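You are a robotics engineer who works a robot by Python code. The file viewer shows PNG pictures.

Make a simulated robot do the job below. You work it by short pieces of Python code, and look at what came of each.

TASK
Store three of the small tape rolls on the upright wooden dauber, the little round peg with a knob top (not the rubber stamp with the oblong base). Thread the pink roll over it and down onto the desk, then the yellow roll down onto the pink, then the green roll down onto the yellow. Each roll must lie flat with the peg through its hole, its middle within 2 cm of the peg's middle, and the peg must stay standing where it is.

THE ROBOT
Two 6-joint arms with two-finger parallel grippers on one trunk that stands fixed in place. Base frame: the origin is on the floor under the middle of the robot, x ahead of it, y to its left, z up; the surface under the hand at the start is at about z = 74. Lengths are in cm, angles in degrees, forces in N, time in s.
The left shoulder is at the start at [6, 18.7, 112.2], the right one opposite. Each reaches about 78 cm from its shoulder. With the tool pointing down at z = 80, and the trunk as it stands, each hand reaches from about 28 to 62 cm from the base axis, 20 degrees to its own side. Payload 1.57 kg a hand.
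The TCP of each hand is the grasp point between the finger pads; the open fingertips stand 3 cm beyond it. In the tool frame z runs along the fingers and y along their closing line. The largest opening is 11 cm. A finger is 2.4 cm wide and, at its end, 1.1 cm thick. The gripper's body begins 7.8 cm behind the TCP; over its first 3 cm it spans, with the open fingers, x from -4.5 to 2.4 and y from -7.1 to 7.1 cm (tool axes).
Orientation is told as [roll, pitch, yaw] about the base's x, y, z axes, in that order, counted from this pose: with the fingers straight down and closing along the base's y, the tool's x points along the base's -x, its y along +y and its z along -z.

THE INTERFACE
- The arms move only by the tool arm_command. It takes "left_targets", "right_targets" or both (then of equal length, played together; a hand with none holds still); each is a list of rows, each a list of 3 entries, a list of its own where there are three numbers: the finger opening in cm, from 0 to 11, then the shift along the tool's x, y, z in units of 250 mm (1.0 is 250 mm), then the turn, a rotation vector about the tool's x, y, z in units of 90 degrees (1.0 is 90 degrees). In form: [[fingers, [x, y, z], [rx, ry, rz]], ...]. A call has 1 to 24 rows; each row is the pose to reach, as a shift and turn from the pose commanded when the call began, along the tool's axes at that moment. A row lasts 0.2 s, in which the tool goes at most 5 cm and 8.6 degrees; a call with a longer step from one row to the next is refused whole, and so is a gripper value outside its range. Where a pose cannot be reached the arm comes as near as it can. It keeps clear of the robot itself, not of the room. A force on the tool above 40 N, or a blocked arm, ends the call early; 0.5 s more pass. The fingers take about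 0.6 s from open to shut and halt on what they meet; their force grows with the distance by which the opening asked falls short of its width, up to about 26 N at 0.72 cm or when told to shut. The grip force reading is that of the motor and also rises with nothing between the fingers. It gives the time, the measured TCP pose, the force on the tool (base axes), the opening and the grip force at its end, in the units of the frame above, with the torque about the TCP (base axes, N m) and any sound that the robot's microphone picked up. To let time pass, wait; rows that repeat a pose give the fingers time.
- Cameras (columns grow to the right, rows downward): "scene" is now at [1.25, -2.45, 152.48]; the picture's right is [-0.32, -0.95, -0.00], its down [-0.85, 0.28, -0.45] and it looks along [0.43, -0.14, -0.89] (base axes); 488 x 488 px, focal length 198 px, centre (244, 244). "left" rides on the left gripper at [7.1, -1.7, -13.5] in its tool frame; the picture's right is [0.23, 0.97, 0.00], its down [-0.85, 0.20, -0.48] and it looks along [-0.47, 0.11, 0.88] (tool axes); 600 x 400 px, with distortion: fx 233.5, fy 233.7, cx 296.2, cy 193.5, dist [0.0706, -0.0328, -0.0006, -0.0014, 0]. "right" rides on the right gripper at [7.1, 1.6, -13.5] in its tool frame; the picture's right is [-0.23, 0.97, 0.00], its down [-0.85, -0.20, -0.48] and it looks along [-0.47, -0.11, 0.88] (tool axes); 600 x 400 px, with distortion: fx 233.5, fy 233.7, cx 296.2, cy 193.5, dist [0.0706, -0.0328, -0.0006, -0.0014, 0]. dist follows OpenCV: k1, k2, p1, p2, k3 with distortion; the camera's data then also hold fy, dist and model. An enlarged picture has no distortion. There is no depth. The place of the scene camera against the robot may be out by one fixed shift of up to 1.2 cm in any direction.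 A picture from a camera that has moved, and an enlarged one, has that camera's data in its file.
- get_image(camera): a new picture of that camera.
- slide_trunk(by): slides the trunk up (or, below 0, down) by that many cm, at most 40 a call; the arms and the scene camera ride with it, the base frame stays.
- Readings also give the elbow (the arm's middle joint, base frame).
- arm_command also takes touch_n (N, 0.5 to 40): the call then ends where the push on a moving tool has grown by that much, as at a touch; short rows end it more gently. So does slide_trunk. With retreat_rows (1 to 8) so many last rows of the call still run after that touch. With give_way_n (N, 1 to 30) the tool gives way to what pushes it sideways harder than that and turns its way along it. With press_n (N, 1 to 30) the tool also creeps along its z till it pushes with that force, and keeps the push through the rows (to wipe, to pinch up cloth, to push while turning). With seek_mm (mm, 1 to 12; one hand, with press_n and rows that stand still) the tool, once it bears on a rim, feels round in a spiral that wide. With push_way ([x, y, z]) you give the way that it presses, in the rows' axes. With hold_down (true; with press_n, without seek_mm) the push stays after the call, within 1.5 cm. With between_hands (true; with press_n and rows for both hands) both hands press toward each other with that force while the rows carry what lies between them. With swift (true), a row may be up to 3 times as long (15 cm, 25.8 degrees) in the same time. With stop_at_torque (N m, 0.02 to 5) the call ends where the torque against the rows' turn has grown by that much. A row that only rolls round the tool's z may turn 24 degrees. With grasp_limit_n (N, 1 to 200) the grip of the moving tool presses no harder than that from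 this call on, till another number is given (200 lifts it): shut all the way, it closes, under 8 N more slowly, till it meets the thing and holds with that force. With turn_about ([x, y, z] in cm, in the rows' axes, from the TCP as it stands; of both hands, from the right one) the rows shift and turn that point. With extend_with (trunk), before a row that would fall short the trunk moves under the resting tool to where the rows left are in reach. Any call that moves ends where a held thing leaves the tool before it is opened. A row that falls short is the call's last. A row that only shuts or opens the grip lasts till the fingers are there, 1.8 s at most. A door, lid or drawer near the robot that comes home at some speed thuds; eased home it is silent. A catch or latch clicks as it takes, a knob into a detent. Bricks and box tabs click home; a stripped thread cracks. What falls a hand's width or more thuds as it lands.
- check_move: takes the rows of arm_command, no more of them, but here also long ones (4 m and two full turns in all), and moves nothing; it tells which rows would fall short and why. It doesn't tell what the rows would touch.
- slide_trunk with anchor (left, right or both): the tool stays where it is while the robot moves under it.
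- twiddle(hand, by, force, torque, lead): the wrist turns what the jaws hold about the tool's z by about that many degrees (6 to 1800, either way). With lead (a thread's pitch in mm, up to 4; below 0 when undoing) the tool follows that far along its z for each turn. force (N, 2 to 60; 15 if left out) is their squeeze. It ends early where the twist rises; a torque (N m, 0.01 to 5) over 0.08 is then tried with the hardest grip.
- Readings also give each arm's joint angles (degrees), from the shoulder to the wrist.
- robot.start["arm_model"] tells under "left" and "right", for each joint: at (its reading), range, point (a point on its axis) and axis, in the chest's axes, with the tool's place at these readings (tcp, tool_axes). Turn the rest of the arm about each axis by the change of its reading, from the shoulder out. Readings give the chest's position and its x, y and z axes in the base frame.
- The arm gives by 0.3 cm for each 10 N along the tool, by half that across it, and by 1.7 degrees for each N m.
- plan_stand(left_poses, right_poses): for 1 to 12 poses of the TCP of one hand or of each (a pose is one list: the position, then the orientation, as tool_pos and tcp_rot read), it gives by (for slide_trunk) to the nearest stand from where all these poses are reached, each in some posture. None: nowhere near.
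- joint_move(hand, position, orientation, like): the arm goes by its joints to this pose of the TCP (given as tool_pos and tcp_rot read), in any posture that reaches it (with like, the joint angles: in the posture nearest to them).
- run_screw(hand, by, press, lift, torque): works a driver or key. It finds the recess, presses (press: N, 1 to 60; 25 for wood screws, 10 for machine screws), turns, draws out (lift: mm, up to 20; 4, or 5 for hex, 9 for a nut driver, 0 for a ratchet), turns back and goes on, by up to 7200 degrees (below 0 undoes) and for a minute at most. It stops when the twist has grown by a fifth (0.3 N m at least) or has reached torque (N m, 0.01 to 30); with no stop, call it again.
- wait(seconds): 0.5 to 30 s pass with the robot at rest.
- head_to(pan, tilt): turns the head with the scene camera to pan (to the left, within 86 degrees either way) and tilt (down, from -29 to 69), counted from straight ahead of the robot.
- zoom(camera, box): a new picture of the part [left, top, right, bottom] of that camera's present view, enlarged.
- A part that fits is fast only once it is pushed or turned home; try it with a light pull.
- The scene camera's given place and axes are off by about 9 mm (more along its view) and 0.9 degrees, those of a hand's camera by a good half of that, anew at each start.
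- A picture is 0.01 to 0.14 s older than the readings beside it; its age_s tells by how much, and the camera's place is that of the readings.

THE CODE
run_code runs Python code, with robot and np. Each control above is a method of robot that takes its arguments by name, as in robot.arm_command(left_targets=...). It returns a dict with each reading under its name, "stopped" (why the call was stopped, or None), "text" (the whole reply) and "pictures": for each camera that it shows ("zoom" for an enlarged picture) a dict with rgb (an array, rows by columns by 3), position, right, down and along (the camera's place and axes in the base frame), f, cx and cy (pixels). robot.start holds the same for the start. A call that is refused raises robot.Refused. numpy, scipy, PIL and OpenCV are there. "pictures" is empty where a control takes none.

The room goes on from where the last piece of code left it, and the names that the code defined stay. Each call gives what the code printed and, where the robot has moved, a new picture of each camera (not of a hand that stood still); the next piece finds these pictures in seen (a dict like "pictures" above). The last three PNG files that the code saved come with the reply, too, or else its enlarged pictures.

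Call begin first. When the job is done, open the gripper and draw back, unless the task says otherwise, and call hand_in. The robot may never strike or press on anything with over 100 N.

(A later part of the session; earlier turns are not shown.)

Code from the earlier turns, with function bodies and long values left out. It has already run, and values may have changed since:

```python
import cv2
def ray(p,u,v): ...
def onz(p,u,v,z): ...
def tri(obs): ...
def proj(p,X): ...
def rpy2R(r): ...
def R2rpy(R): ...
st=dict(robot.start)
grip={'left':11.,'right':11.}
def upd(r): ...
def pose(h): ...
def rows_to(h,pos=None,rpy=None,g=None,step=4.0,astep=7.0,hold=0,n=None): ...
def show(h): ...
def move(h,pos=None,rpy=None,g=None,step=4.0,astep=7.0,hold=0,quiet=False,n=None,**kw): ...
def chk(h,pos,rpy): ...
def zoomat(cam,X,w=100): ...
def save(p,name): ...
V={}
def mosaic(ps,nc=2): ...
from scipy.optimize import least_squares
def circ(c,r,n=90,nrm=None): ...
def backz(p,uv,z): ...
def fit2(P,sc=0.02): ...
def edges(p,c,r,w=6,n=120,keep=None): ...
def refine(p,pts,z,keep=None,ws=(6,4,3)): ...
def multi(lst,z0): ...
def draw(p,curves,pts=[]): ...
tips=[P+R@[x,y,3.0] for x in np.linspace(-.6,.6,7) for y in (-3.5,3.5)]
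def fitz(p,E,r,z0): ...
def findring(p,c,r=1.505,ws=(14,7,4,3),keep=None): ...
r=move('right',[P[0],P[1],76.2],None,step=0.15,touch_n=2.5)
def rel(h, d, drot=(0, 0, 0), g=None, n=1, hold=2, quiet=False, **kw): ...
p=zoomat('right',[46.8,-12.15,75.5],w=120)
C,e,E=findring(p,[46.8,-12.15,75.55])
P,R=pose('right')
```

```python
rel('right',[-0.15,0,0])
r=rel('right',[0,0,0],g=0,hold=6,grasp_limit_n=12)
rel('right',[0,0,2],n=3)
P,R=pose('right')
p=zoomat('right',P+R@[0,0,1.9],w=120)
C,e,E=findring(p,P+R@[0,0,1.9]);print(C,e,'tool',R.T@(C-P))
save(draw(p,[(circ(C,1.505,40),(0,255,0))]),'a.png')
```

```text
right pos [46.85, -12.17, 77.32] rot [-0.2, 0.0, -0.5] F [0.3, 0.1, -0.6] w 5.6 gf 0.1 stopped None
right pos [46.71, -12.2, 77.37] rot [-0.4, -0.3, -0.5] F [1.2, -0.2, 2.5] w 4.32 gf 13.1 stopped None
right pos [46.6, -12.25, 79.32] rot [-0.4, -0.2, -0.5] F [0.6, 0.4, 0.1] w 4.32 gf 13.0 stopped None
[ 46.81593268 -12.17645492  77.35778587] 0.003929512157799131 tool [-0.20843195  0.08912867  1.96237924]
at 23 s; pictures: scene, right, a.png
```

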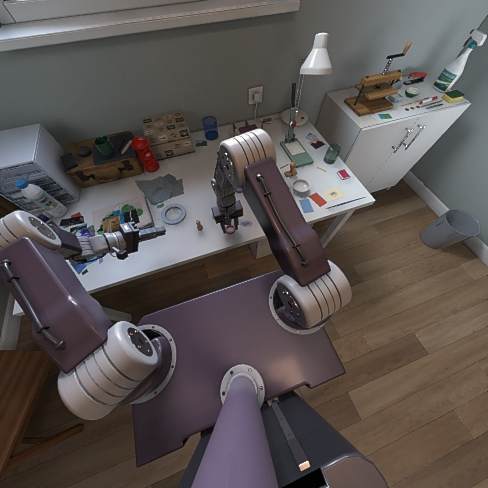

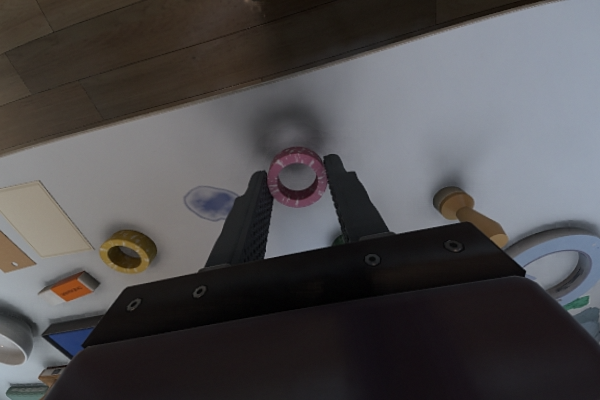

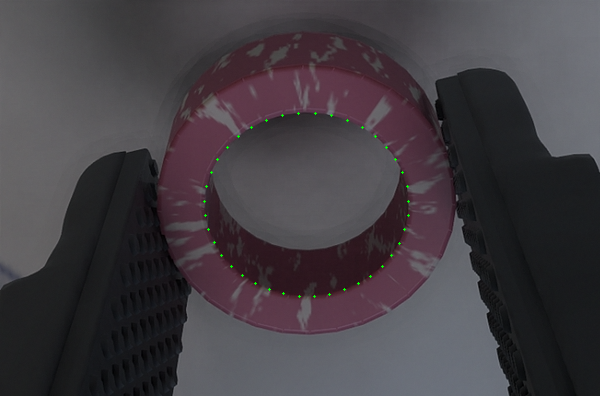

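```python
ringT=R.T@(C-P)
move('right',[46.7,-12.2,86],[0,0,0],step=2)
move('right',[53.05,0.0,86],[0,0,0],step=2,hold=2)
move('right',[53.05,0.0,84.6],[0,0,0],step=.5,hold=3)
P,R=pose('right')
p=zoomat('right',P+R@[0,0,4],w=120);V['o1']=p
C,e,E=findring(p,P+R@ringT);print(C,e,'tool',R.T@(C-P))
save(p,'a.png');pl=zoomat('left',[53,0,79],w=130);save(pl,'b.png')
```

```text
right pos [46.68, -12.16, 85.88] rot [-0.1, 0.1, 0.3] F [0.3, 0.0, 0.5] w 4.32 gf 12.9 stopped None
right pos [52.97, 0.09, 86.18] rot [0.3, 0.0, 0.2] F [0.6, -0.4, -0.1] w 4.32 gf 12.7 stopped None
right pos [53.29, -0.16, 84.61] rot [0.0, -0.3, -0.5] F [-1.1, -0.8, 0.2] w 4.32 gf 13.0 stopped None
[53.48610906 -0.18648451 82.65845534] 0.004106943555241216 tool [-0.1861118  -0.02477214  1.9525459 ]
at 28 s; pictures: scene, right, a.png, b.png
```

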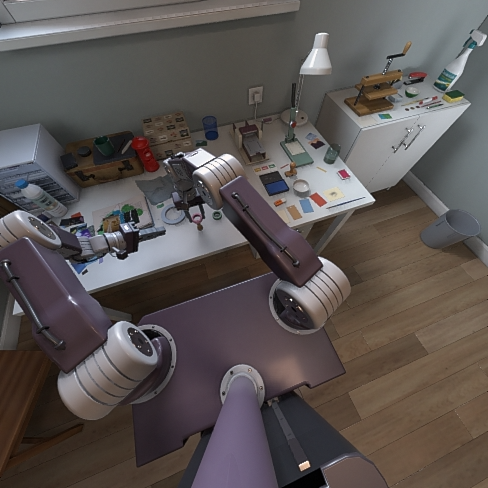

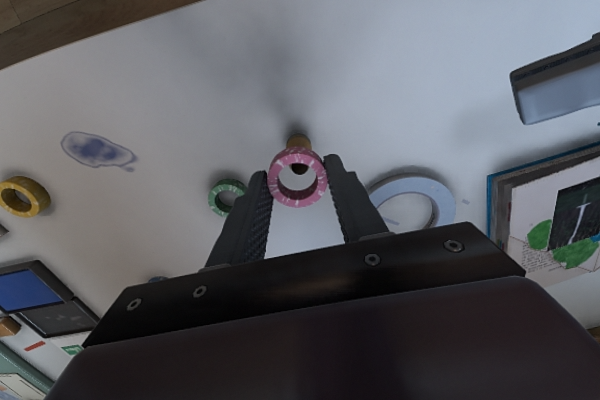

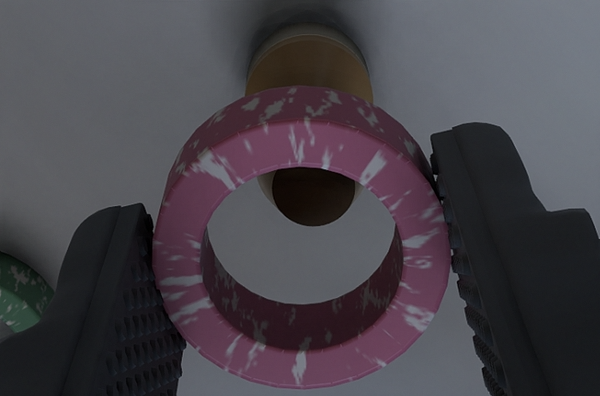

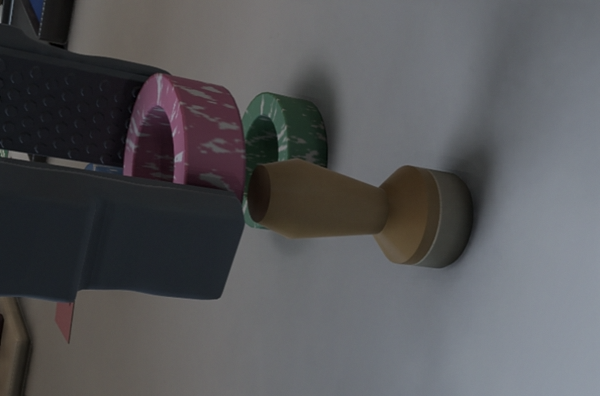

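```python
def inside(p,C,r,m=3):
    poly=proj(p,circ(C,r,60)).astype(np.float32)
    return lambda E: np.array([cv2.pointPolygonTest(poly,(float(u),float(v)),True)>m for u,v in E])
def pegtop(p,c0,keep,z=80.0,ws=(10,5,3)):
    c=np.array(c0[:2],float)
    for w in ws:
        E=edges(p,[c[0],c[1],z],0.70,w,keep=keep);Pp=backz(p,E,z)[:,:2]
        o=least_squares(lambda x:np.hypot(*(Pp-x).T)-0.70,c,loss='cauchy',f_scale=.01);c=o.x
    x,e=fit2(Pp,.01)
    return np.array([c[0],c[1],z]),x,np.median(np.abs(o.fun)),len(E)
x0,_=fit2(backz(p,[(272,187),(310,225),(355,190),(285,214)],80),1);print(x0)
G,x,e,n=pegtop(p,x0,inside(p,C,1.505));print(G,x,e,n,'offset peg-ring',G-C)
save(draw(p,[(circ(C,1.505,40),(0,255,0)),(circ(G,.7,30),(0,255,255)),(circ([G[0],G[1],75.4],1.33,40),(255,255,0)),(circ([G[0],G[1],74.1],1.33,40),(255,0,0))]),'a.png')
```

```text
[5.34298765e+01 5.11834615e-02 6.95009021e-01]
[5.34500501e+01 4.40403817e-02 8.00000000e+01] [5.34538581e+01 4.26144948e-02 6.96740412e-01] 0.0009212158571310081 69 offset peg-ring [-0.03605899  0.23052489 -2.65845534]
at 28 s; pictures: a.png
```

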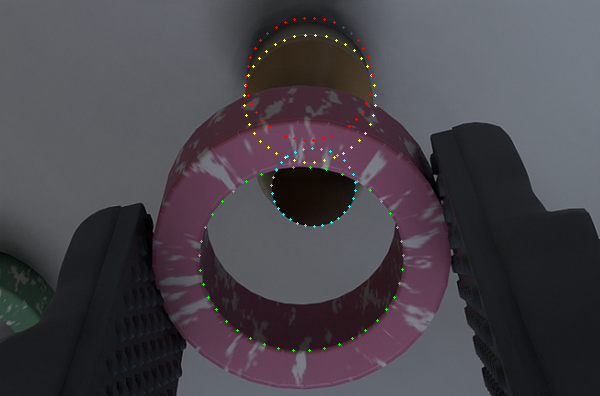

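```python
def measure(tag=None,zp=80.0):
    P,R=pose('right')
    p=zoomat('right',P+R@[0,0,2.0],w=110)
    C,e,E=findring(p,P+R@ringT)
    return p,C,e
def align(G0,over=False):
    P,R=pose('right')
    p=zoomat('right',P+R@[0,0,1.5],w=120)
    Cg=P+R@ringT
    if Cg[2]<80.0:
        a=proj(p,[G0[0],G0[1],79.2])[0];b=proj(p,[G0[0],G0[1],Cg[2]])[0]
        rad=np.linalg.norm(proj(p,[G0[0],G0[1]+1.25,79.2])[0]-a)
        keep=lambda E:np.linalg.norm(E-a,axis=1)>rad
    else: keep=None
    C,e,E=findring(p,Cg,keep=keep)
    kp=inside(p,C,1.505) if C[2]>80 else None
    G,x,e2,n=pegtop(p,G0,kp,ws=(18,10,5,3))
    print('ring',C.round(3),'e',round(e,4),len(E),'tool',(R.T@(C-P)).round(2),'| peg',G.round(3),'r',round(x[2],3),'e',round(e2,4),n,'| off',(G-C).round(3))
    im=draw(p,[(circ(C,1.505,40),(0,255,0)),(circ(G,.7,30),(0,255,255))])
    return p,C,G,im
rel('right',[-0.03,0.22,-0.3],n=2,hold=3)
p,C,G,im=align(G);ims=[im]
if np.linalg.norm((G-C)[:2])<0.25:
    rel('right',[0,0,-2.0],n=8,hold=2,touch_n=2.5)
    p,C,G,im=align(G);ims.append(im)
pl=zoomat('left',[53,0,78],w=130);save(mosaic(ims+[pl]),'a.png')
```

```text
right pos [53.39, 0.15, 84.33] rot [-0.1, -0.1, -0.3] F [-0.2, -0.3, 1.1] w 4.32 gf 12.8 stopped None
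ring [53.432  0.317 82.316] e 0.0036 115 tool [-0.04  0.17  2.01] | peg [53.434  0.329 80.   ] r 0.696 e 0.0042 86 | off [ 2.000e-03  1.200e-02 -2.316e+00]
right pos [53.14, 0.03, 82.16] rot [-0.1, -0.1, -0.3] F [0.4, 0.0, 0.1] w 4.32 gf 13.0 stopped None
ring [53.337  0.247 80.368] e 0.0032 118 tool [-0.19  0.22  1.79] | peg [53.455  0.277 80.   ] r 0.704 e 0.0038 116 | off [ 0.118  0.03  -0.368]
at 31 s; pictures: scene, right, a.png
```

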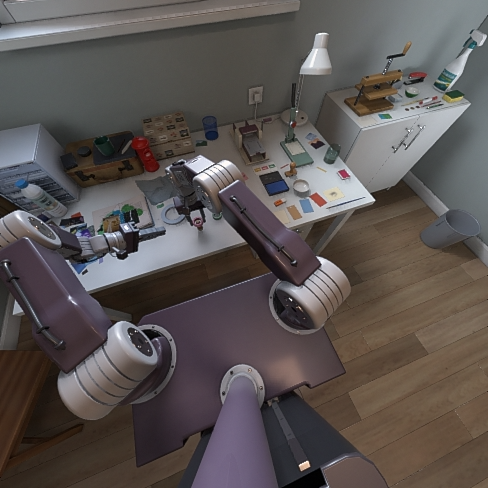

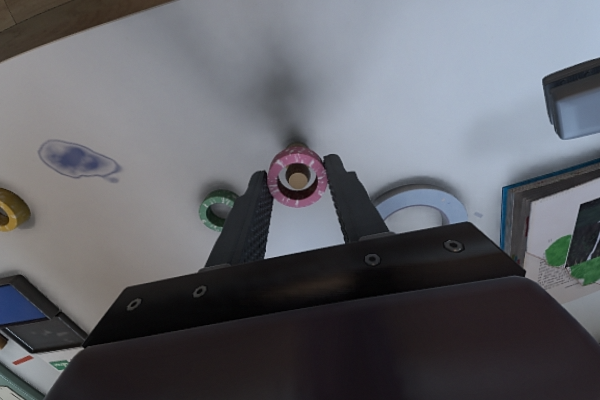

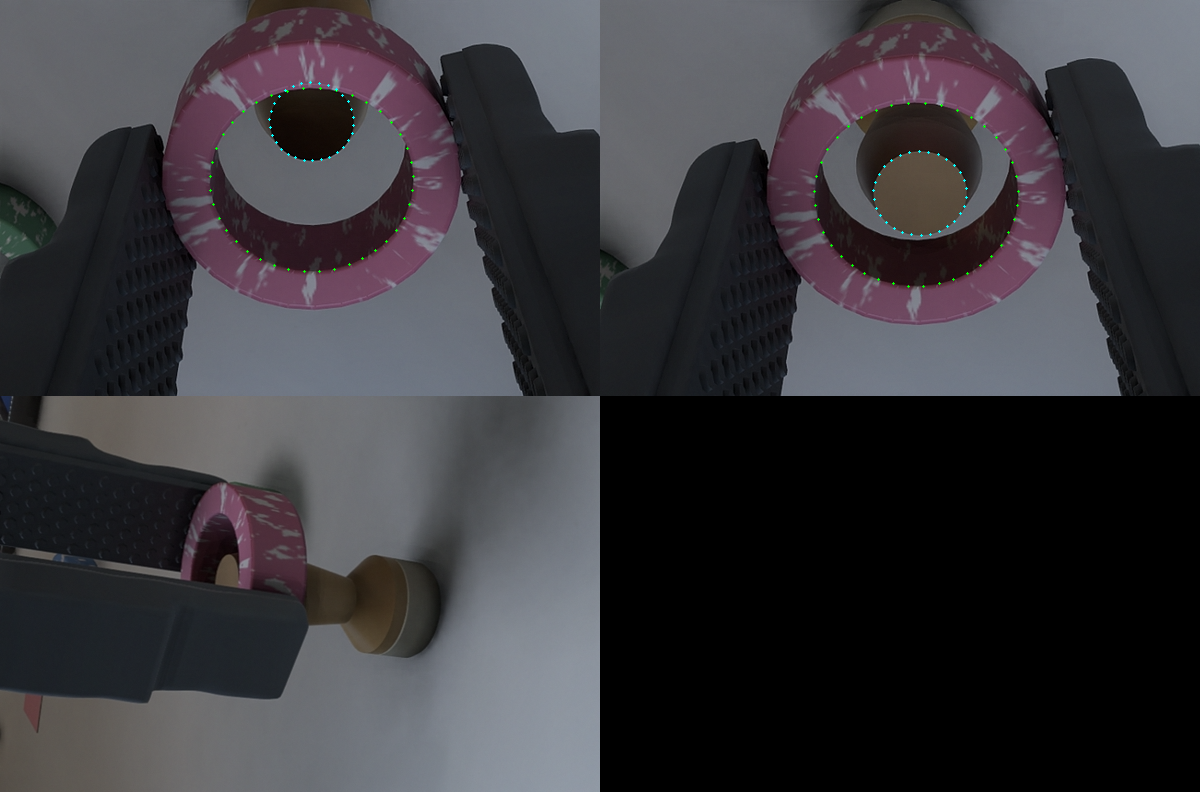

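```python
rel('right',[0.08,0.03,-2.7],n=11,hold=2,touch_n=2.5)
p,C,G,im=align(G)
im=draw(p,[(circ(C,1.505,40),(0,255,0)),(circ(G,.7,30),(0,255,255)),(circ([G[0],G[1],75.4],1.33,40),(255,255,0))])
pl=zoomat('left',[53,0,77],w=110);save(mosaic([im,p,pl]),'a.png')
```

```text
right pos [53.31, 0.13, 79.66] rot [-0.1, -0.1, -0.3] F [0.2, 0.0, -0.1] w 4.32 gf 12.4 stopped None
ring [53.413  0.162 77.75 ] e 0.0025 75 tool [-0.1   0.04  1.91] | peg [53.424  0.261 80.   ] r 0.705 e 0.0036 116 | off [0.012 0.099 2.25 ]
at 34 s; pictures: scene, right, a.png
```

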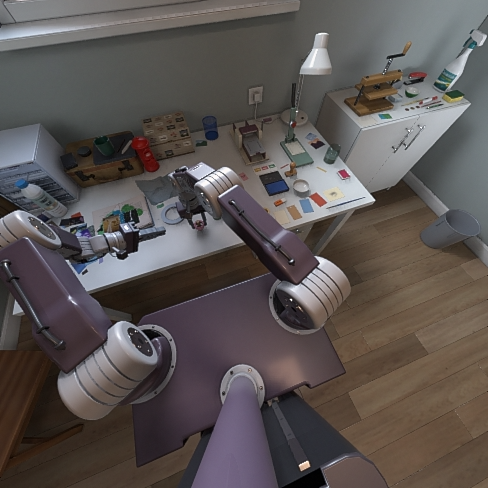

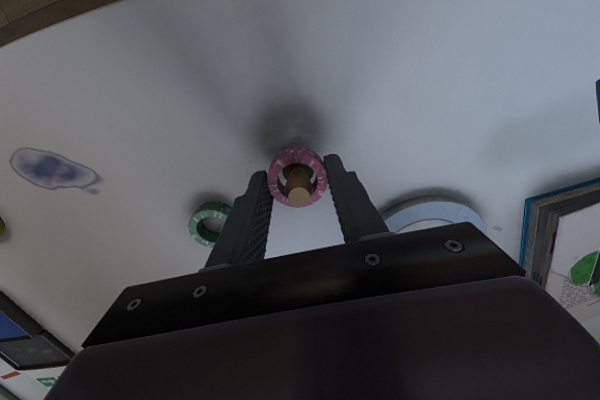

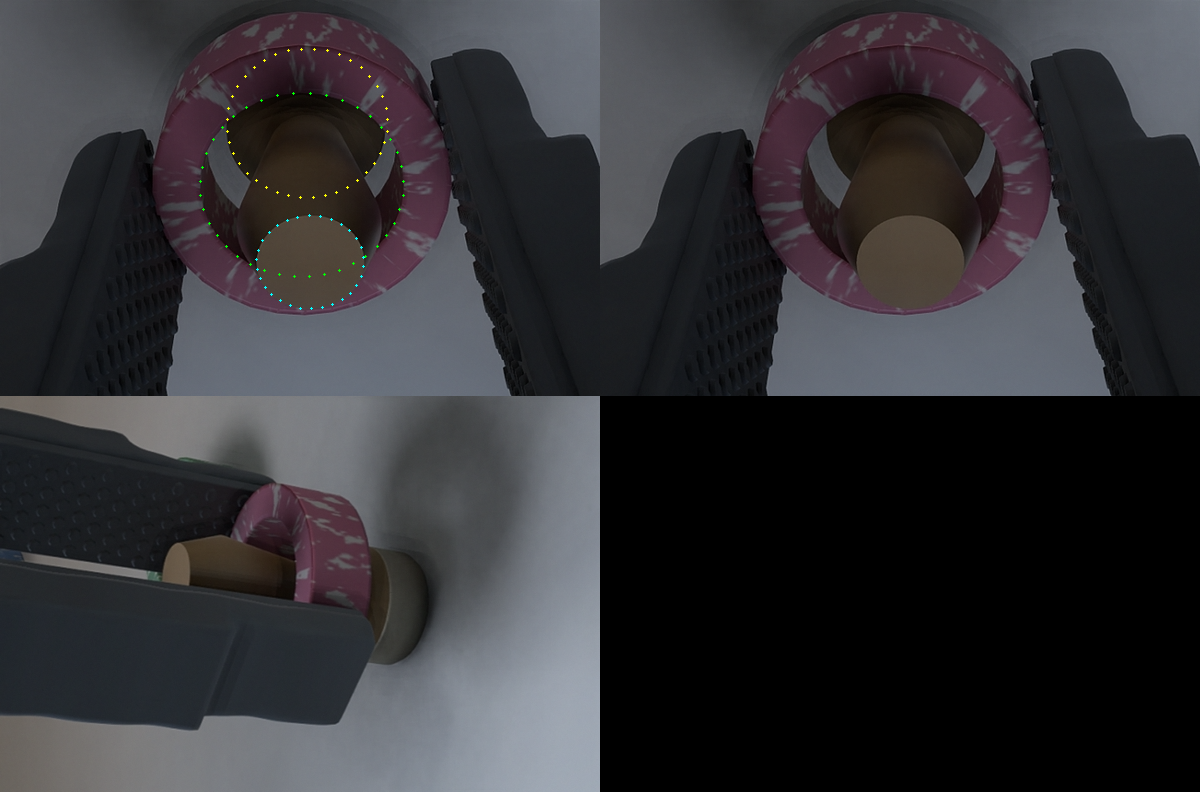

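```python
rel('right',[-0.01,0.08,-0.6],n=4,hold=2,touch_n=2.5)
p,C,G,im=align(G);ims=[im]
if np.linalg.norm((G-C)[:2])<0.1:
    r=rel('right',[0,0,-2.0],n=16,hold=2,touch_n=2.5)
    p,C,G,im=align(G);ims.append(im)
pl=zoomat('left',[53,0,77],w=110);save(mosaic(ims+[pl]),'a.png')
```

```text
right pos [53.35, 0.32, 79.04] rot [-0.1, -0.1, -0.3] F [0.3, -0.2, -0.2] w 4.32 gf 12.7 stopped None
ring [53.493  0.244 77.098] e 0.0037 76 tool [-0.14 -0.07  1.94] | peg [53.483  0.147 80.   ] r 0.704 e 0.0036 120 | off [-0.01  -0.097  2.902]
right pos [53.22, 0.23, 77.23] rot [-0.1, -0.1, -0.3] F [-0.3, 0.3, 0.0] w 4.32 gf 12.7 stopped stopped in row 14 (right hand): the force on the tool changed by as much as was asked; the commanded pose now lies on the row's line, as far along as the tool got
ring [53.425  0.268 75.458] e 0.0034 90 tool [-0.2   0.04  1.77] | peg [53.453  0.278 80.   ] r 0.704 e 0.002 76 | off [0.028 0.01  4.542]
at 38 s; pictures: scene, right, a.png
```

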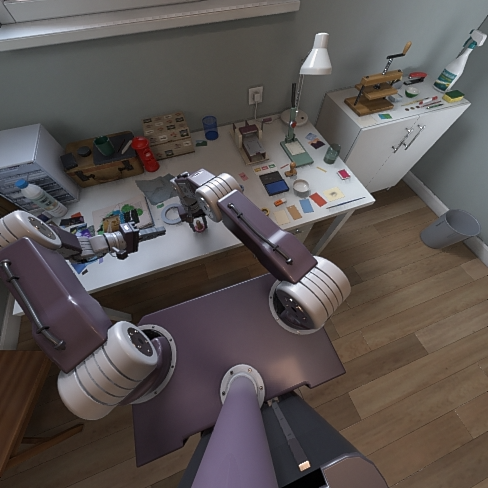

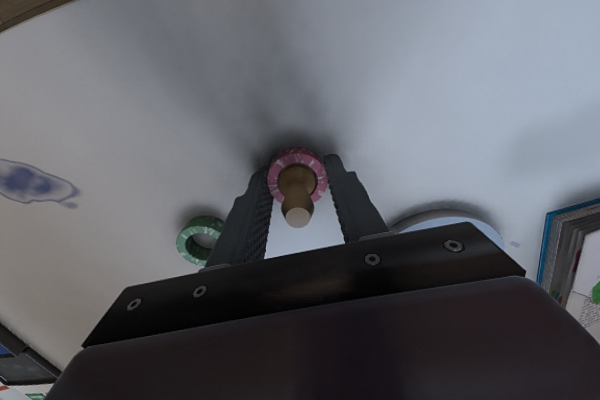

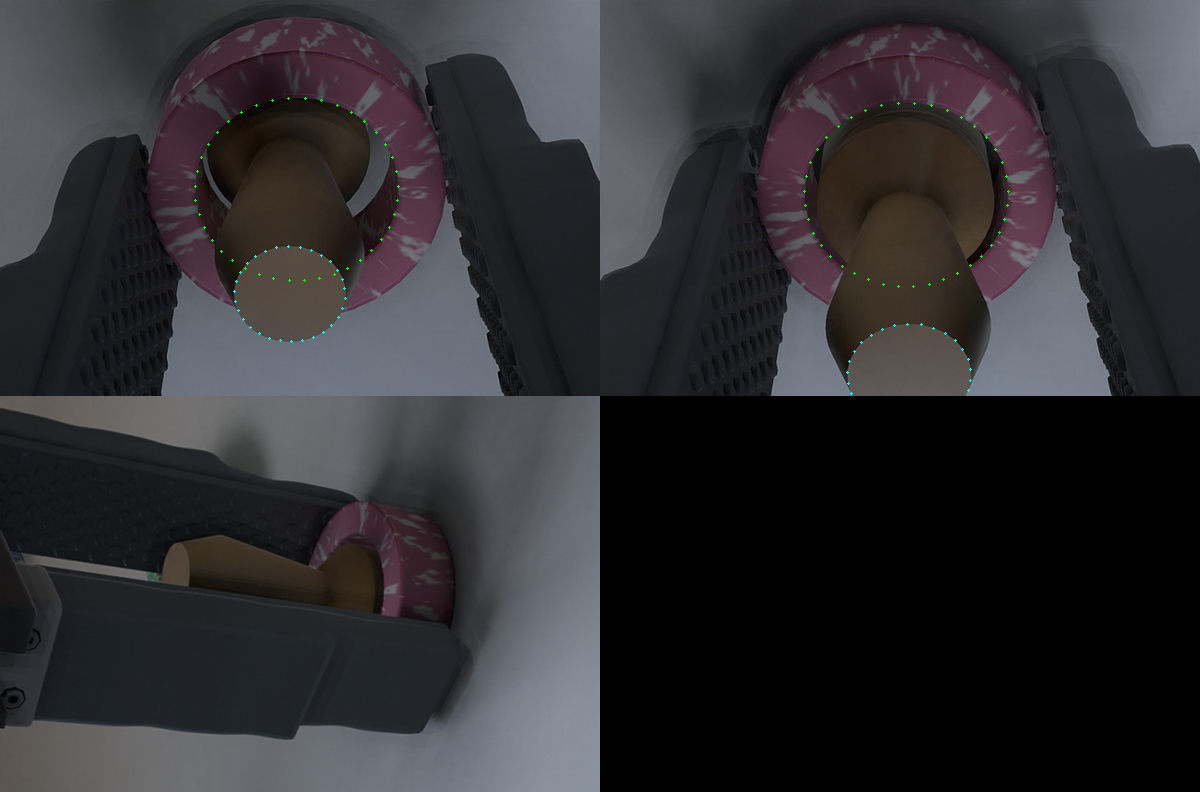

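```python
rel('right',[0,0,0],g=5.2,hold=3)
rel('right',[0,0,0],g=6.6,hold=1)
rel('right',[0,0,10],n=8)
pl=zoomat('left',[53,0,77],w=110)
move('right',[51.9,-30.75,87],[0,0,0],step=3)
move('right',[51.9,-30.75,81],[0,0,0],step=1.5,hold=2)
p=zoomat('right',[51.9,-30.75,75.5],w=120)
C,e,E=findring(p,[51.9,-30.75,75.5],ws=(22,12,7,4,3));P,R=pose('right');print(C,e,'tool',R.T@(C-P))
save(mosaic([pl,draw(p,[(circ(C,1.505,40),(0,255,0))])]),'a.png')
```

```text
right pos [53.2, 0.25, 77.24] rot [-0.1, -0.1, -0.3] F [0.0, 0.1, 0.9] w 5.22 gf 0.1 stopped None
right pos [53.27, 0.32, 77.3] rot [-0.2, 0.0, -0.3] F [0.2, -0.9, 1.0] w 6.6 gf 0.2 stopped None
right pos [53.31, 0.35, 87.51] rot [-0.2, 0.0, -0.3] F [0.5, 0.6, 0.3] w 6.6 gf 0.1 stopped None
right pos [51.85, -30.72, 86.79] rot [0.0, -0.1, -0.3] F [-0.6, -0.2, 0.6] w 6.6 gf 0.1 stopped None
right pos [51.82, -30.92, 81.02] rot [0.0, 0.0, 0.1] F [0.0, -0.4, 0.4] w 6.6 gf 0.0 stopped None
[ 51.58755004 -30.44001313  75.41366349] 0.0031755550718322034 tool [0.23161187 0.48039184 5.60633651]
at 48 s; pictures: scene, right, a.png
```

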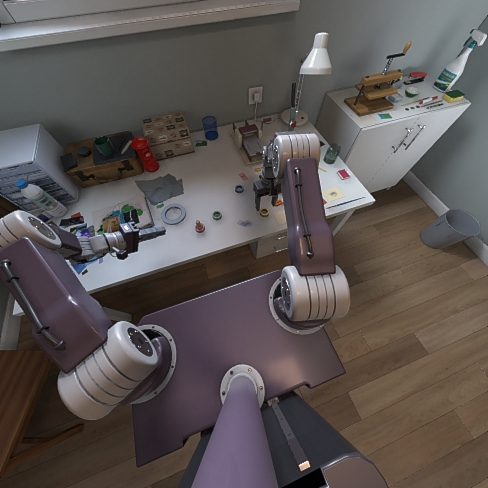

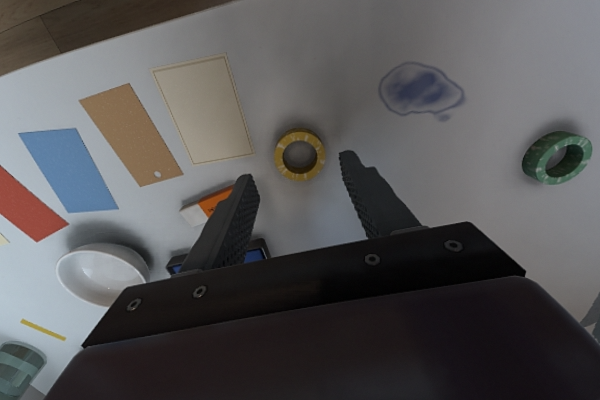

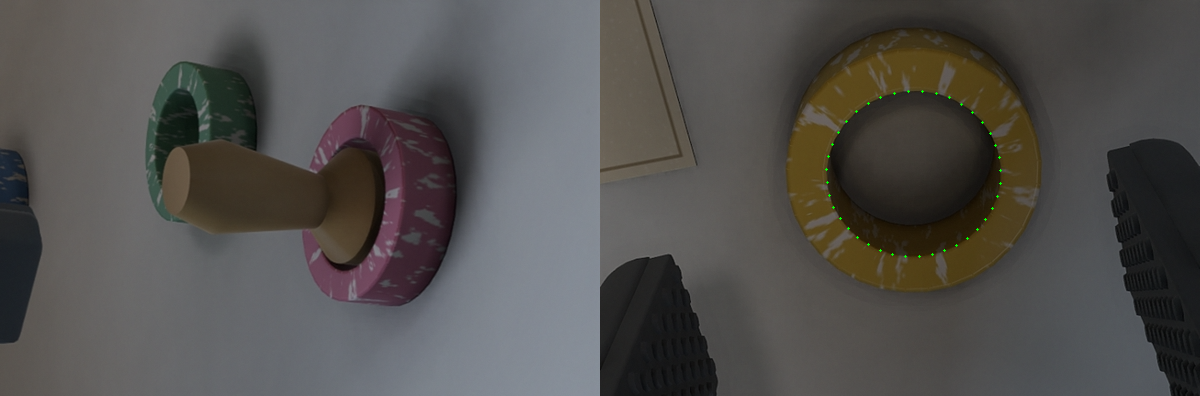

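```python
def center_on(C,ztcp,g=None):
    P,R=pose('right')
    d=np.array([C[0]-0.1-P[0],C[1]-0.07-P[1],ztcp-P[2]])
    n=int(max(2,np.ceil(np.linalg.norm(d)/0.3)))
    rel('right',d,g=g,n=min(n,20),hold=2,touch_n=4)
    p=zoomat('right',C,w=120)
    C,e,E=findring(p,C,ws=(20,12,7,4,3));P,R=pose('right');print(C.round(3),round(e,4),'tool',(R.T@(C-P)).round(2))
    return p,C
p,C=center_on(C,79.2,g=5.8)
p,C=center_on(C,77.35)
save(draw(p,[(circ(C,1.505,40),(0,255,0))]),'a.png')
```

```text
right pos [51.67, -30.57, 79.1] rot [-0.1, 0.1, 0.1] F [-0.3, 0.1, 0.8] w 5.85 gf 0.1 stopped None
[ 51.655 -30.534  75.443] 0.0022 tool [0.01 0.04 3.66]
right pos [51.53, -30.36, 77.57] rot [-0.1, 0.1, 0.1] F [-0.2, -1.0, 0.1] w 5.85 gf 0.0 stopped None
[ 51.558 -30.381  75.338] 0.0034 tool [-0.03 -0.02  2.23]
at 51 s; pictures: scene, right, a.png
```

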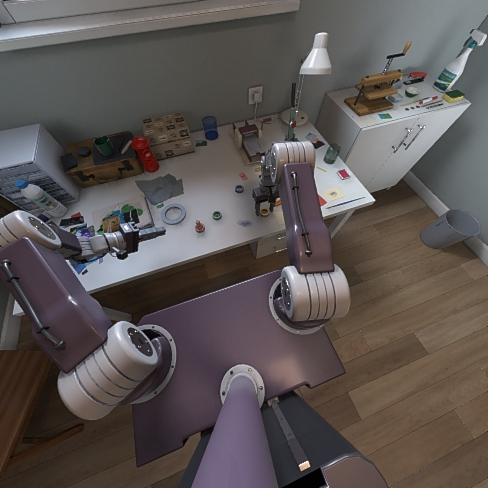

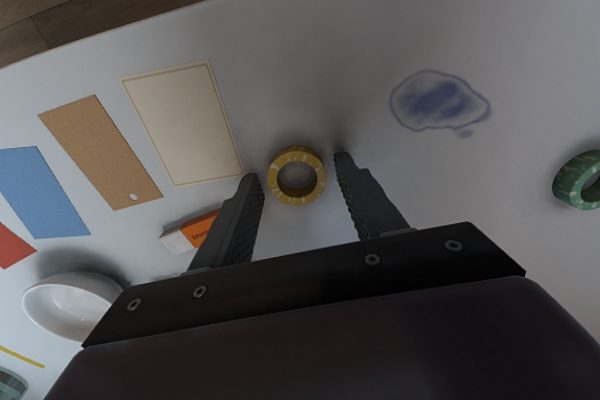

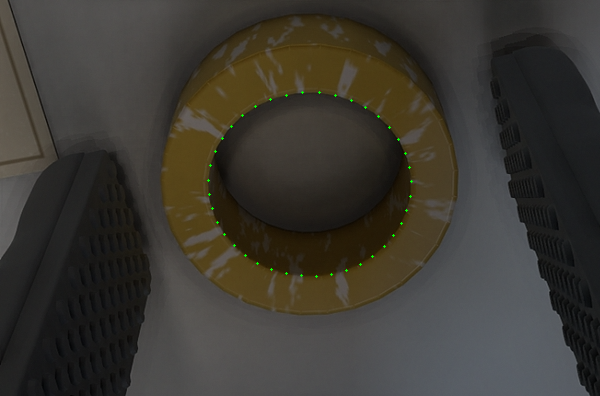

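```python
rel('right',[0,0,-0.15],n=1,hold=2)
r=rel('right',[0,0,0],g=0,hold=6,grasp_limit_n=12)
rel('right',[0,0,2],n=3)
P,R=pose('right')
p=zoomat('right',P+R@[0,0,1.9],w=120)
C,e,E=findring(p,P+R@[-0.1,0.05,1.95]);print(C,e,'tool',R.T@(C-P));ringT=R.T@(C-P)
im0=draw(p,[(circ(C,1.505,40),(0,255,0))])
if 4.1<st['right_gripper_width']<4.6:
    move('right',[51.6,-30.4,86.5],[0,0,0],step=2)
    move('right',[53.3,0.15,86.5],[0,0,0],step=2.5,hold=2)
    P,R=pose('right')
    rel('right',[53.3-P[0],0.15-P[1],84.4-P[2]],n=5,hold=3)
    p,C,G,im=align(np.array([53.45,0.25,80]))
    pl=zoomat('left',[53,0,79],w=130)
    save(mosaic([im0,im,pl]),'a.png')
```

```text
right pos [51.54, -30.44, 77.28] rot [-0.1, 0.1, 0.1] F [-0.5, -0.2, 0.2] w 5.85 gf 0.0 stopped None
right pos [51.56, -30.48, 77.27] rot [0.3, -0.2, 0.1] F [0.1, 0.1, 0.2] w 4.19 gf 10.5 stopped None
right pos [51.59, -30.54, 79.15] rot [0.3, -0.2, 0.1] F [0.1, 1.0, -1.0] w 4.19 gf 10.1 stopped None
[ 51.55071216 -30.4088587   77.37311953] 0.004473046010574633 tool [0.04526113 0.12190496 1.77739595]
right pos [51.5, -30.34, 86.77] rot [-0.1, 0.3, 0.1] F [0.7, 0.6, -0.2] w 4.19 gf 9.7 stopped None
right pos [53.46, 0.28, 86.49] rot [0.1, -0.1, 0.0] F [0.2, 0.0, 0.2] w 4.2 gf 12.9 stopped None
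right pos [53.08, -0.01, 84.18] rot [0.0, 0.0, 0.0] F [0.8, -0.2, 0.4] w 4.2 gf 12.9 stopped None
ring [53.156  0.101 82.326] e 0.0047 116 tool [-0.08  0.11  1.85] | peg [53.295  0.253 80.   ] r 0.695 e 0.0049 95 | off [ 0.139  0.152 -2.326]
at 63 s; pictures: scene, right, a.png
```

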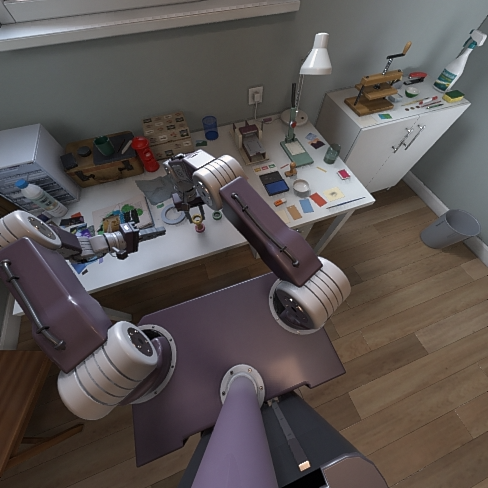

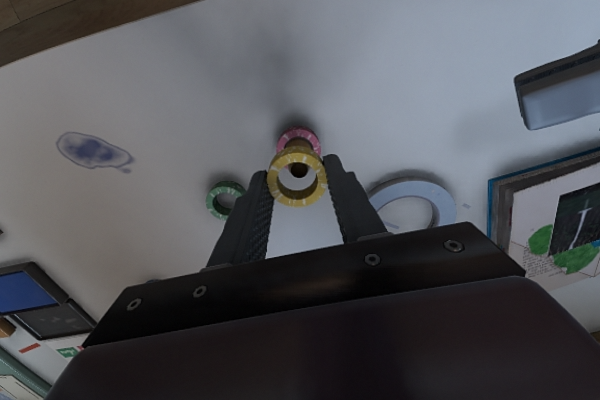

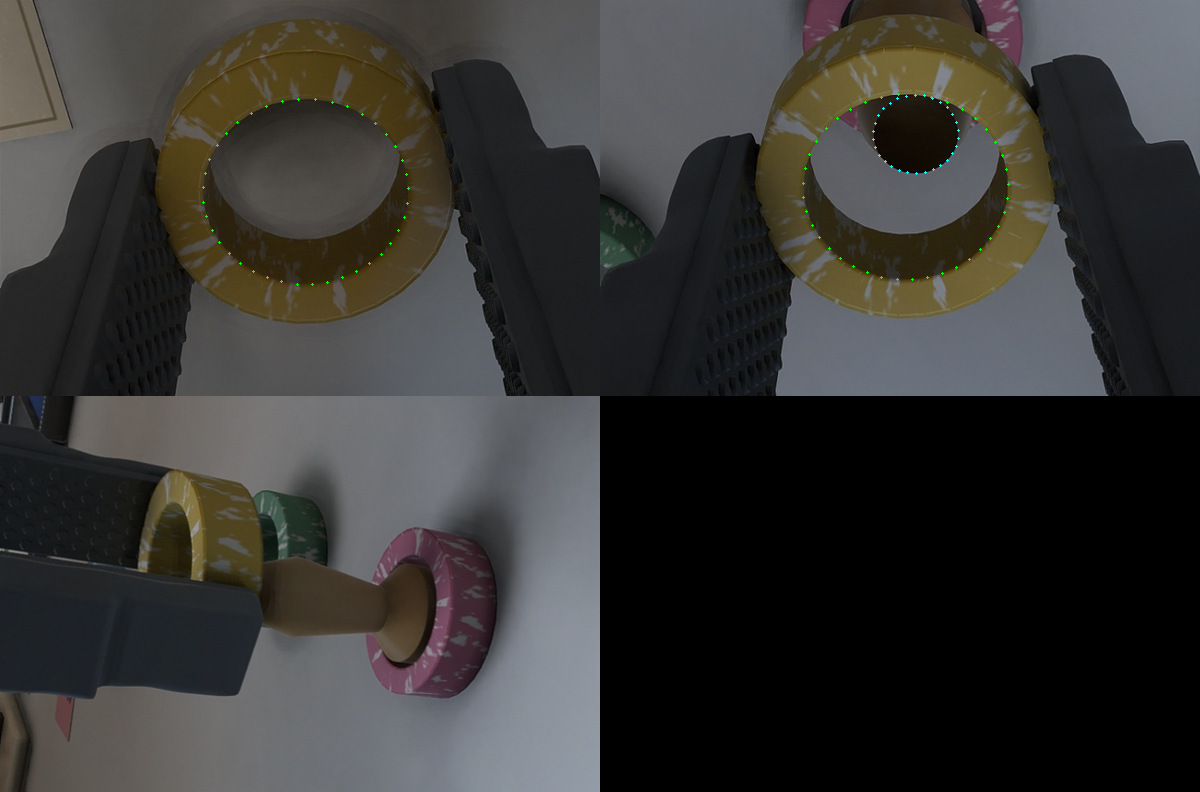

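```python
def thread(C,G,stages):
    ims=[]
    for dz in stages:
        off=(G-C)[:2]
        if np.linalg.norm(off)>0.3: print('offset too large');break
        k=0.7 if np.linalg.norm(off)>0.06 else 0
        r=rel('right',[k*off[0],k*off[1],dz],n=int(np.ceil(abs(dz)/0.2)),hold=2,touch_n=2.5)
        p,C,G,im=align(G);ims.append(im)
        if r['stopped']: break
    return C,G,ims
C,G,ims=thread(C,G,[-0.3,-1.8,-2.4])
pl=zoomat('left',[53,0,78],w=110);save(mosaic(ims+[pl]),'a.png')
```

```text
right pos [53.22, 0.12, 84.04] rot [0.0, 0.0, 0.0] F [0.5, -0.3, -0.5] w 4.2 gf 12.5 stopped None
ring [53.339  0.195 82.258] e 0.0053 116 tool [-0.12  0.07  1.78] | peg [53.474  0.232 80.   ] r 0.704 e 0.0044 103 | off [ 0.135  0.037 -2.258]
right pos [53.39, 0.08, 82.2] rot [0.0, 0.0, 0.0] F [-0.1, 0.3, 0.7] w 4.2 gf 12.8 stopped None
ring [5.3409e+01 7.6000e-02 8.0195e+01] e 0.0035 119 tool [-0.02 -0.    2.  ] | peg [53.329  0.137 80.   ] r 0.693 e 0.0064 116 | off [-0.08   0.061 -0.195]
right pos [53.25, 0.32, 79.75] rot [0.0, 0.0, 0.0] F [-0.5, 0.7, 0.1] w 4.2 gf 12.5 stopped None
ring [53.403  0.381 77.923] e 0.0024 76 tool [-0.15  0.06  1.83] | peg [53.376  0.347 80.   ] r 0.701 e 0.002 119 | off [-0.026 -0.034  2.077]
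at 69 s; pictures: scene, right, a.png
```

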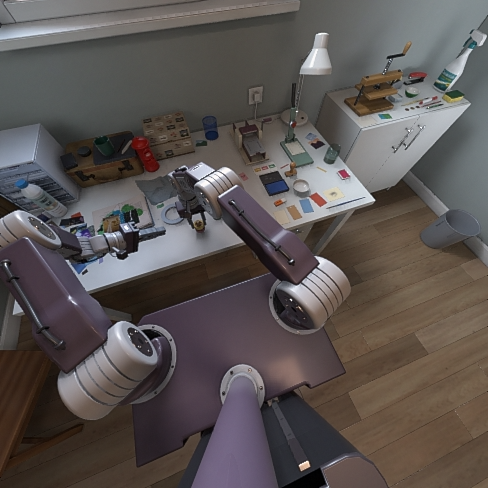

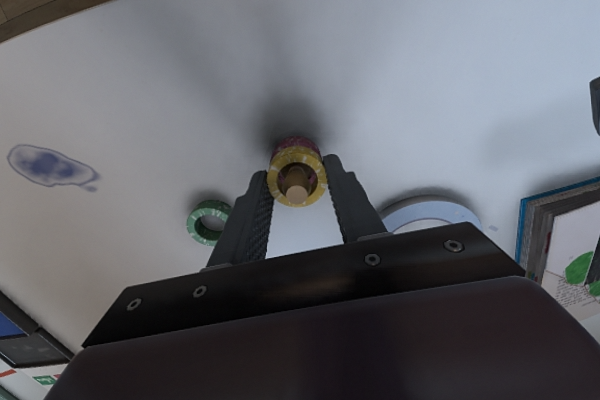

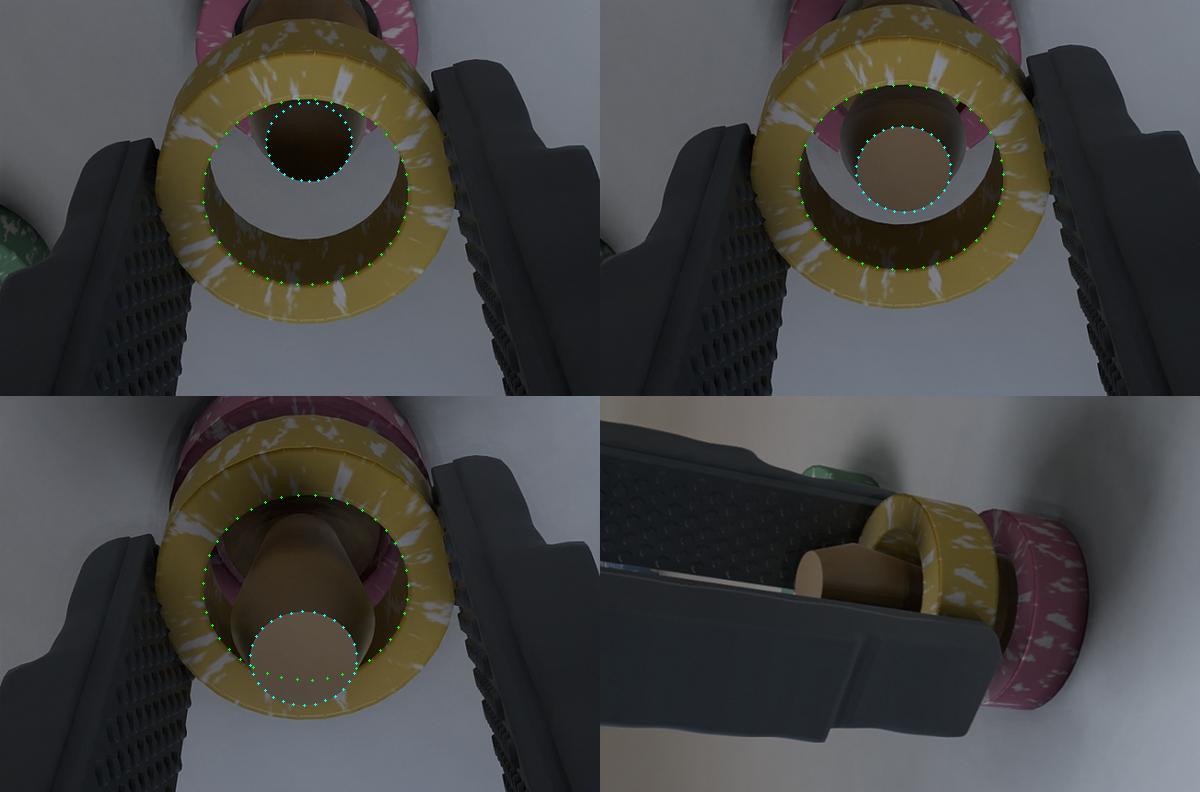

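```python
r=rel('right',[0,0,-1.4],n=12,hold=2,touch_n=2.5)
p,C,G,im=align(G)
pl=zoomat('left',[53,0,78],w=110);save(mosaic([im,pl]),'a.png')
```

```text
right pos [53.18, 0.21, 78.76] rot [0.0, 0.0, 0.0] F [-0.6, 0.2, -1.0] w 4.2 gf 12.6 stopped stopped in row 11 (right hand): the force on the tool changed by as much as was asked; the commanded pose now lies on the row's line, as far along as the tool got
ring [53.331  0.183 76.797] e 0.0036 79 tool [-0.15 -0.03  1.96] | peg [53.26   0.261 80.   ] r 0.693 e 0.0066 120 | off [-0.071  0.078  3.203]
at 72 s; pictures: scene, right, a.png
```

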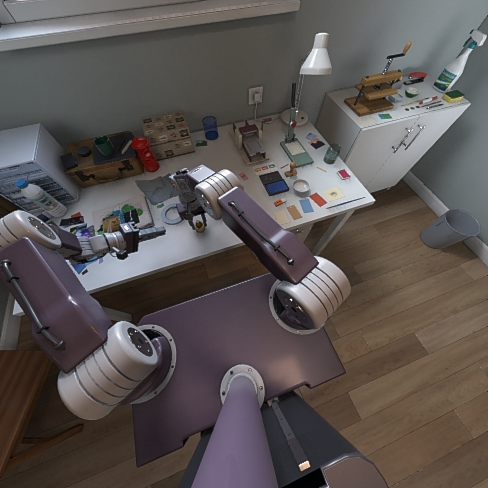

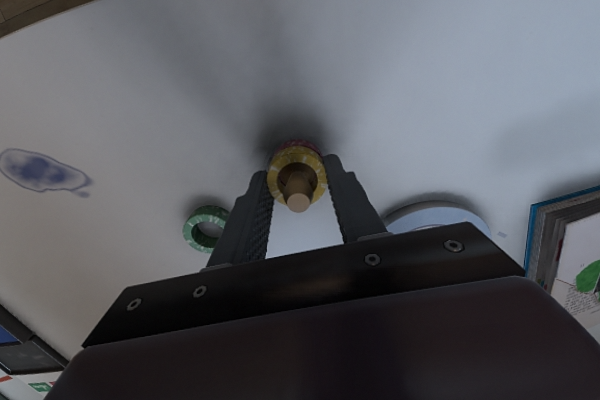

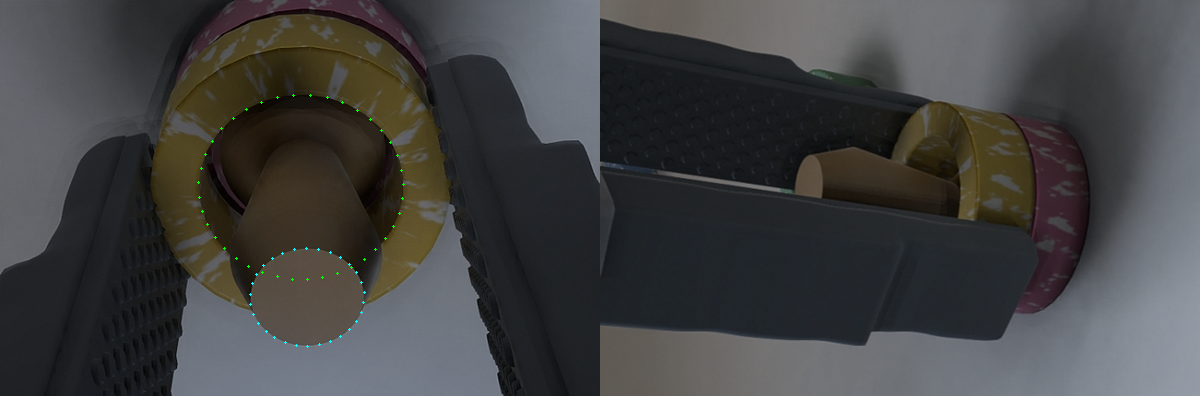

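```python
rel('right',[0,0,0],g=5.1,hold=3)
rel('right',[0,0,0],g=6.6,hold=1)
rel('right',[0,0,8],n=7)
pl=zoomat('left',[53,0,77],w=110)
move('right',[57.25,-8.9,86.5],[0,0,0],step=2,g=5.8)
move('right',[57.25,-8.9,81.5],[0,0,0],step=1.2,hold=2)
p=zoomat('right',[57.35,-8.85,75.45],w=120)
C,e,E=findring(p,[57.35,-8.85,75.45],ws=(22,12,7,4,3));P,R=pose('right');print(C,e,'tool',R.T@(C-P))
im0=draw(p,[(circ(C,1.505,40),(0,255,0))]);ims=[pl,im0]
if e<0.01 and abs(C[2]-75.4)<0.35:
    p,C=center_on(C,79.2)
    p,C=center_on(C,77.35)
    ims.append(draw(p,[(circ(C,1.505,40),(0,255,0))]))
save(mosaic(ims),'a.png')
```

```text
right pos [53.17, 0.23, 78.76] rot [0.0, 0.0, 0.0] F [-0.4, -0.9, 0.4] w 5.08 gf 0.1 stopped None
right pos [53.3, 0.22, 78.78] rot [-0.1, 0.0, 0.1] F [-0.3, -0.5, -0.4] w 6.62 gf 0.0 stopped None
right pos [53.28, 0.23, 86.72] rot [-0.1, 0.0, 0.1] F [-0.7, 0.2, -1.4] w 6.62 gf 0.0 stopped None
right pos [57.33, -9.08, 86.34] rot [-0.2, 0.2, 0.1] F [0.2, 0.9, -0.7] w 5.76 gf 0.1 stopped None
right pos [57.34, -8.82, 81.66] rot [0.2, 0.0, 0.2] F [0.2, -1.0, 0.0] w 5.76 gf 0.1 stopped None
[57.39256565 -8.81104833 75.34461274] 0.0031651746609431264 tool [-0.05259658 -0.01327674  6.31537939]
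right pos [57.14, -8.81, 79.21] rot [0.2, 0.0, 0.2] F [0.7, -0.6, -0.7] w 5.76 gf 0.0 stopped None
[57.305 -8.774 75.33 ] 0.0035 tool [-0.17  0.02  3.88]
right pos [57.31, -8.87, 77.41] rot [0.2, 0.0, 0.2] F [-0.7, 0.9, -1.1] w 5.76 gf 0.0 stopped None
[57.334 -8.845 75.467] 0.0035 tool [-0.02  0.02  1.94]
at 84 s; pictures: scene, right, a.png
```

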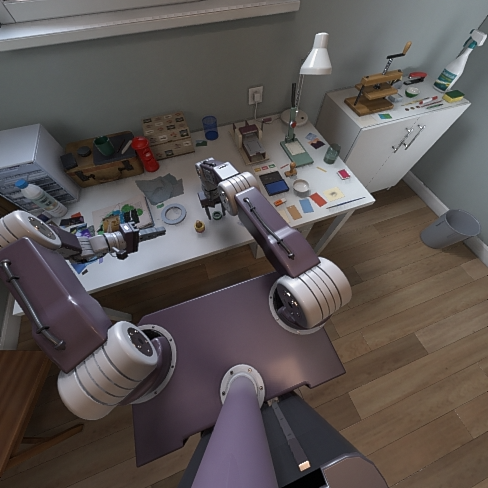

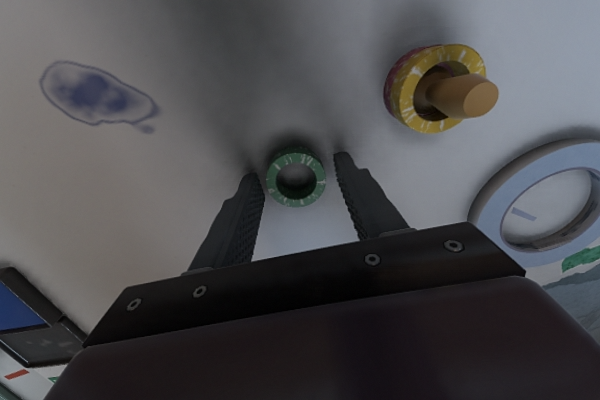

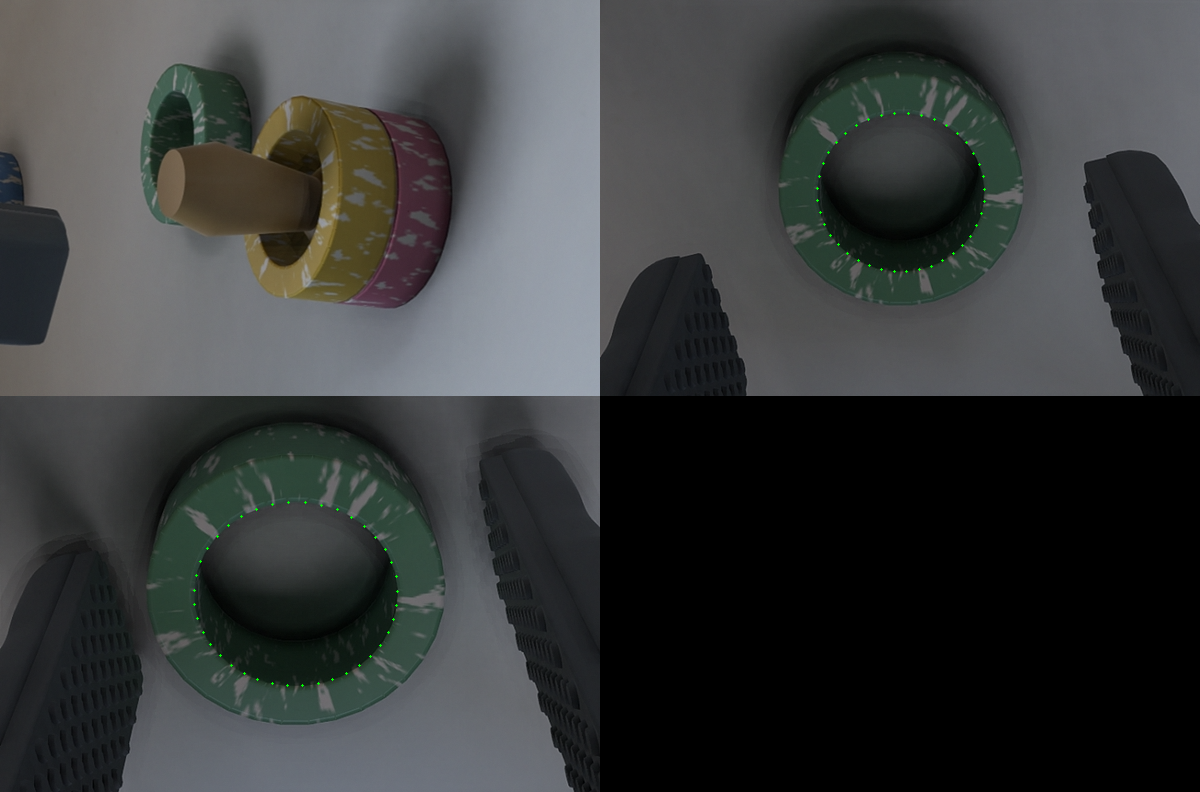

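```python
r=rel('right',[0,0,0],g=0,hold=6,grasp_limit_n=12)
rel('right',[0,0,2],n=3)
P,R=pose('right')
p=zoomat('right',P+R@[0,0,1.9],w=120)
C,e,E=findring(p,P+R@[-0.1,0.05,1.95]);print(C,e,'tool',R.T@(C-P));ringT=R.T@(C-P)
im0=draw(p,[(circ(C,1.505,40),(0,255,0))])
if 4.1<st['right_gripper_width']<4.6:
    move('right',[57.3,-8.85,86.5],[0,0,0],step=2)
    move('right',[53.3,0.15,86.5],[0,0,0],step=2,hold=2)
    P,R=pose('right')
    rel('right',[53.3-P[0],0.15-P[1],84.4-P[2]],n=5,hold=3)
    p,C,G,im=align(np.array([53.4,0.25,80]))
    pl=zoomat('left',[53,0,79],w=130)
    save(mosaic([im0,im,pl]),'a.png')
```

```text
right pos [57.29, -8.85, 77.4] rot [0.4, -0.2, -0.1] F [-0.9, 1.1, -0.1] w 4.27 gf 13.0 stopped None
right pos [57.18, -8.75, 79.38] rot [0.3, -0.2, -0.1] F [0.7, 0.6, -0.4] w 4.27 gf 13.3 stopped None
[57.44754124 -8.72427373 77.46456164] 0.003953344876261422 tool [-0.26080818  0.01615882  1.91647131]
right pos [57.38, -8.81, 86.46] rot [-0.3, 0.0, -0.1] F [0.8, -0.1, 0.2] w 4.27 gf 12.4 stopped None
right pos [53.28, -0.18, 86.57] rot [0.1, -0.2, -0.1] F [0.6, 0.4, -0.6] w 4.27 gf 13.2 stopped None
right pos [53.33, 0.4, 84.38] rot [0.0, -0.2, -0.1] F [0.0, -0.2, -0.7] w 4.27 gf 12.9 stopped None
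ring [53.423  0.35  82.573] e 0.0047 115 tool [-0.09 -0.05  1.81] | peg [53.533  0.135 80.   ] r 0.704 e 0.0041 91 | off [ 0.11  -0.214 -2.573]
at 93 s; pictures: scene, right, a.png
```

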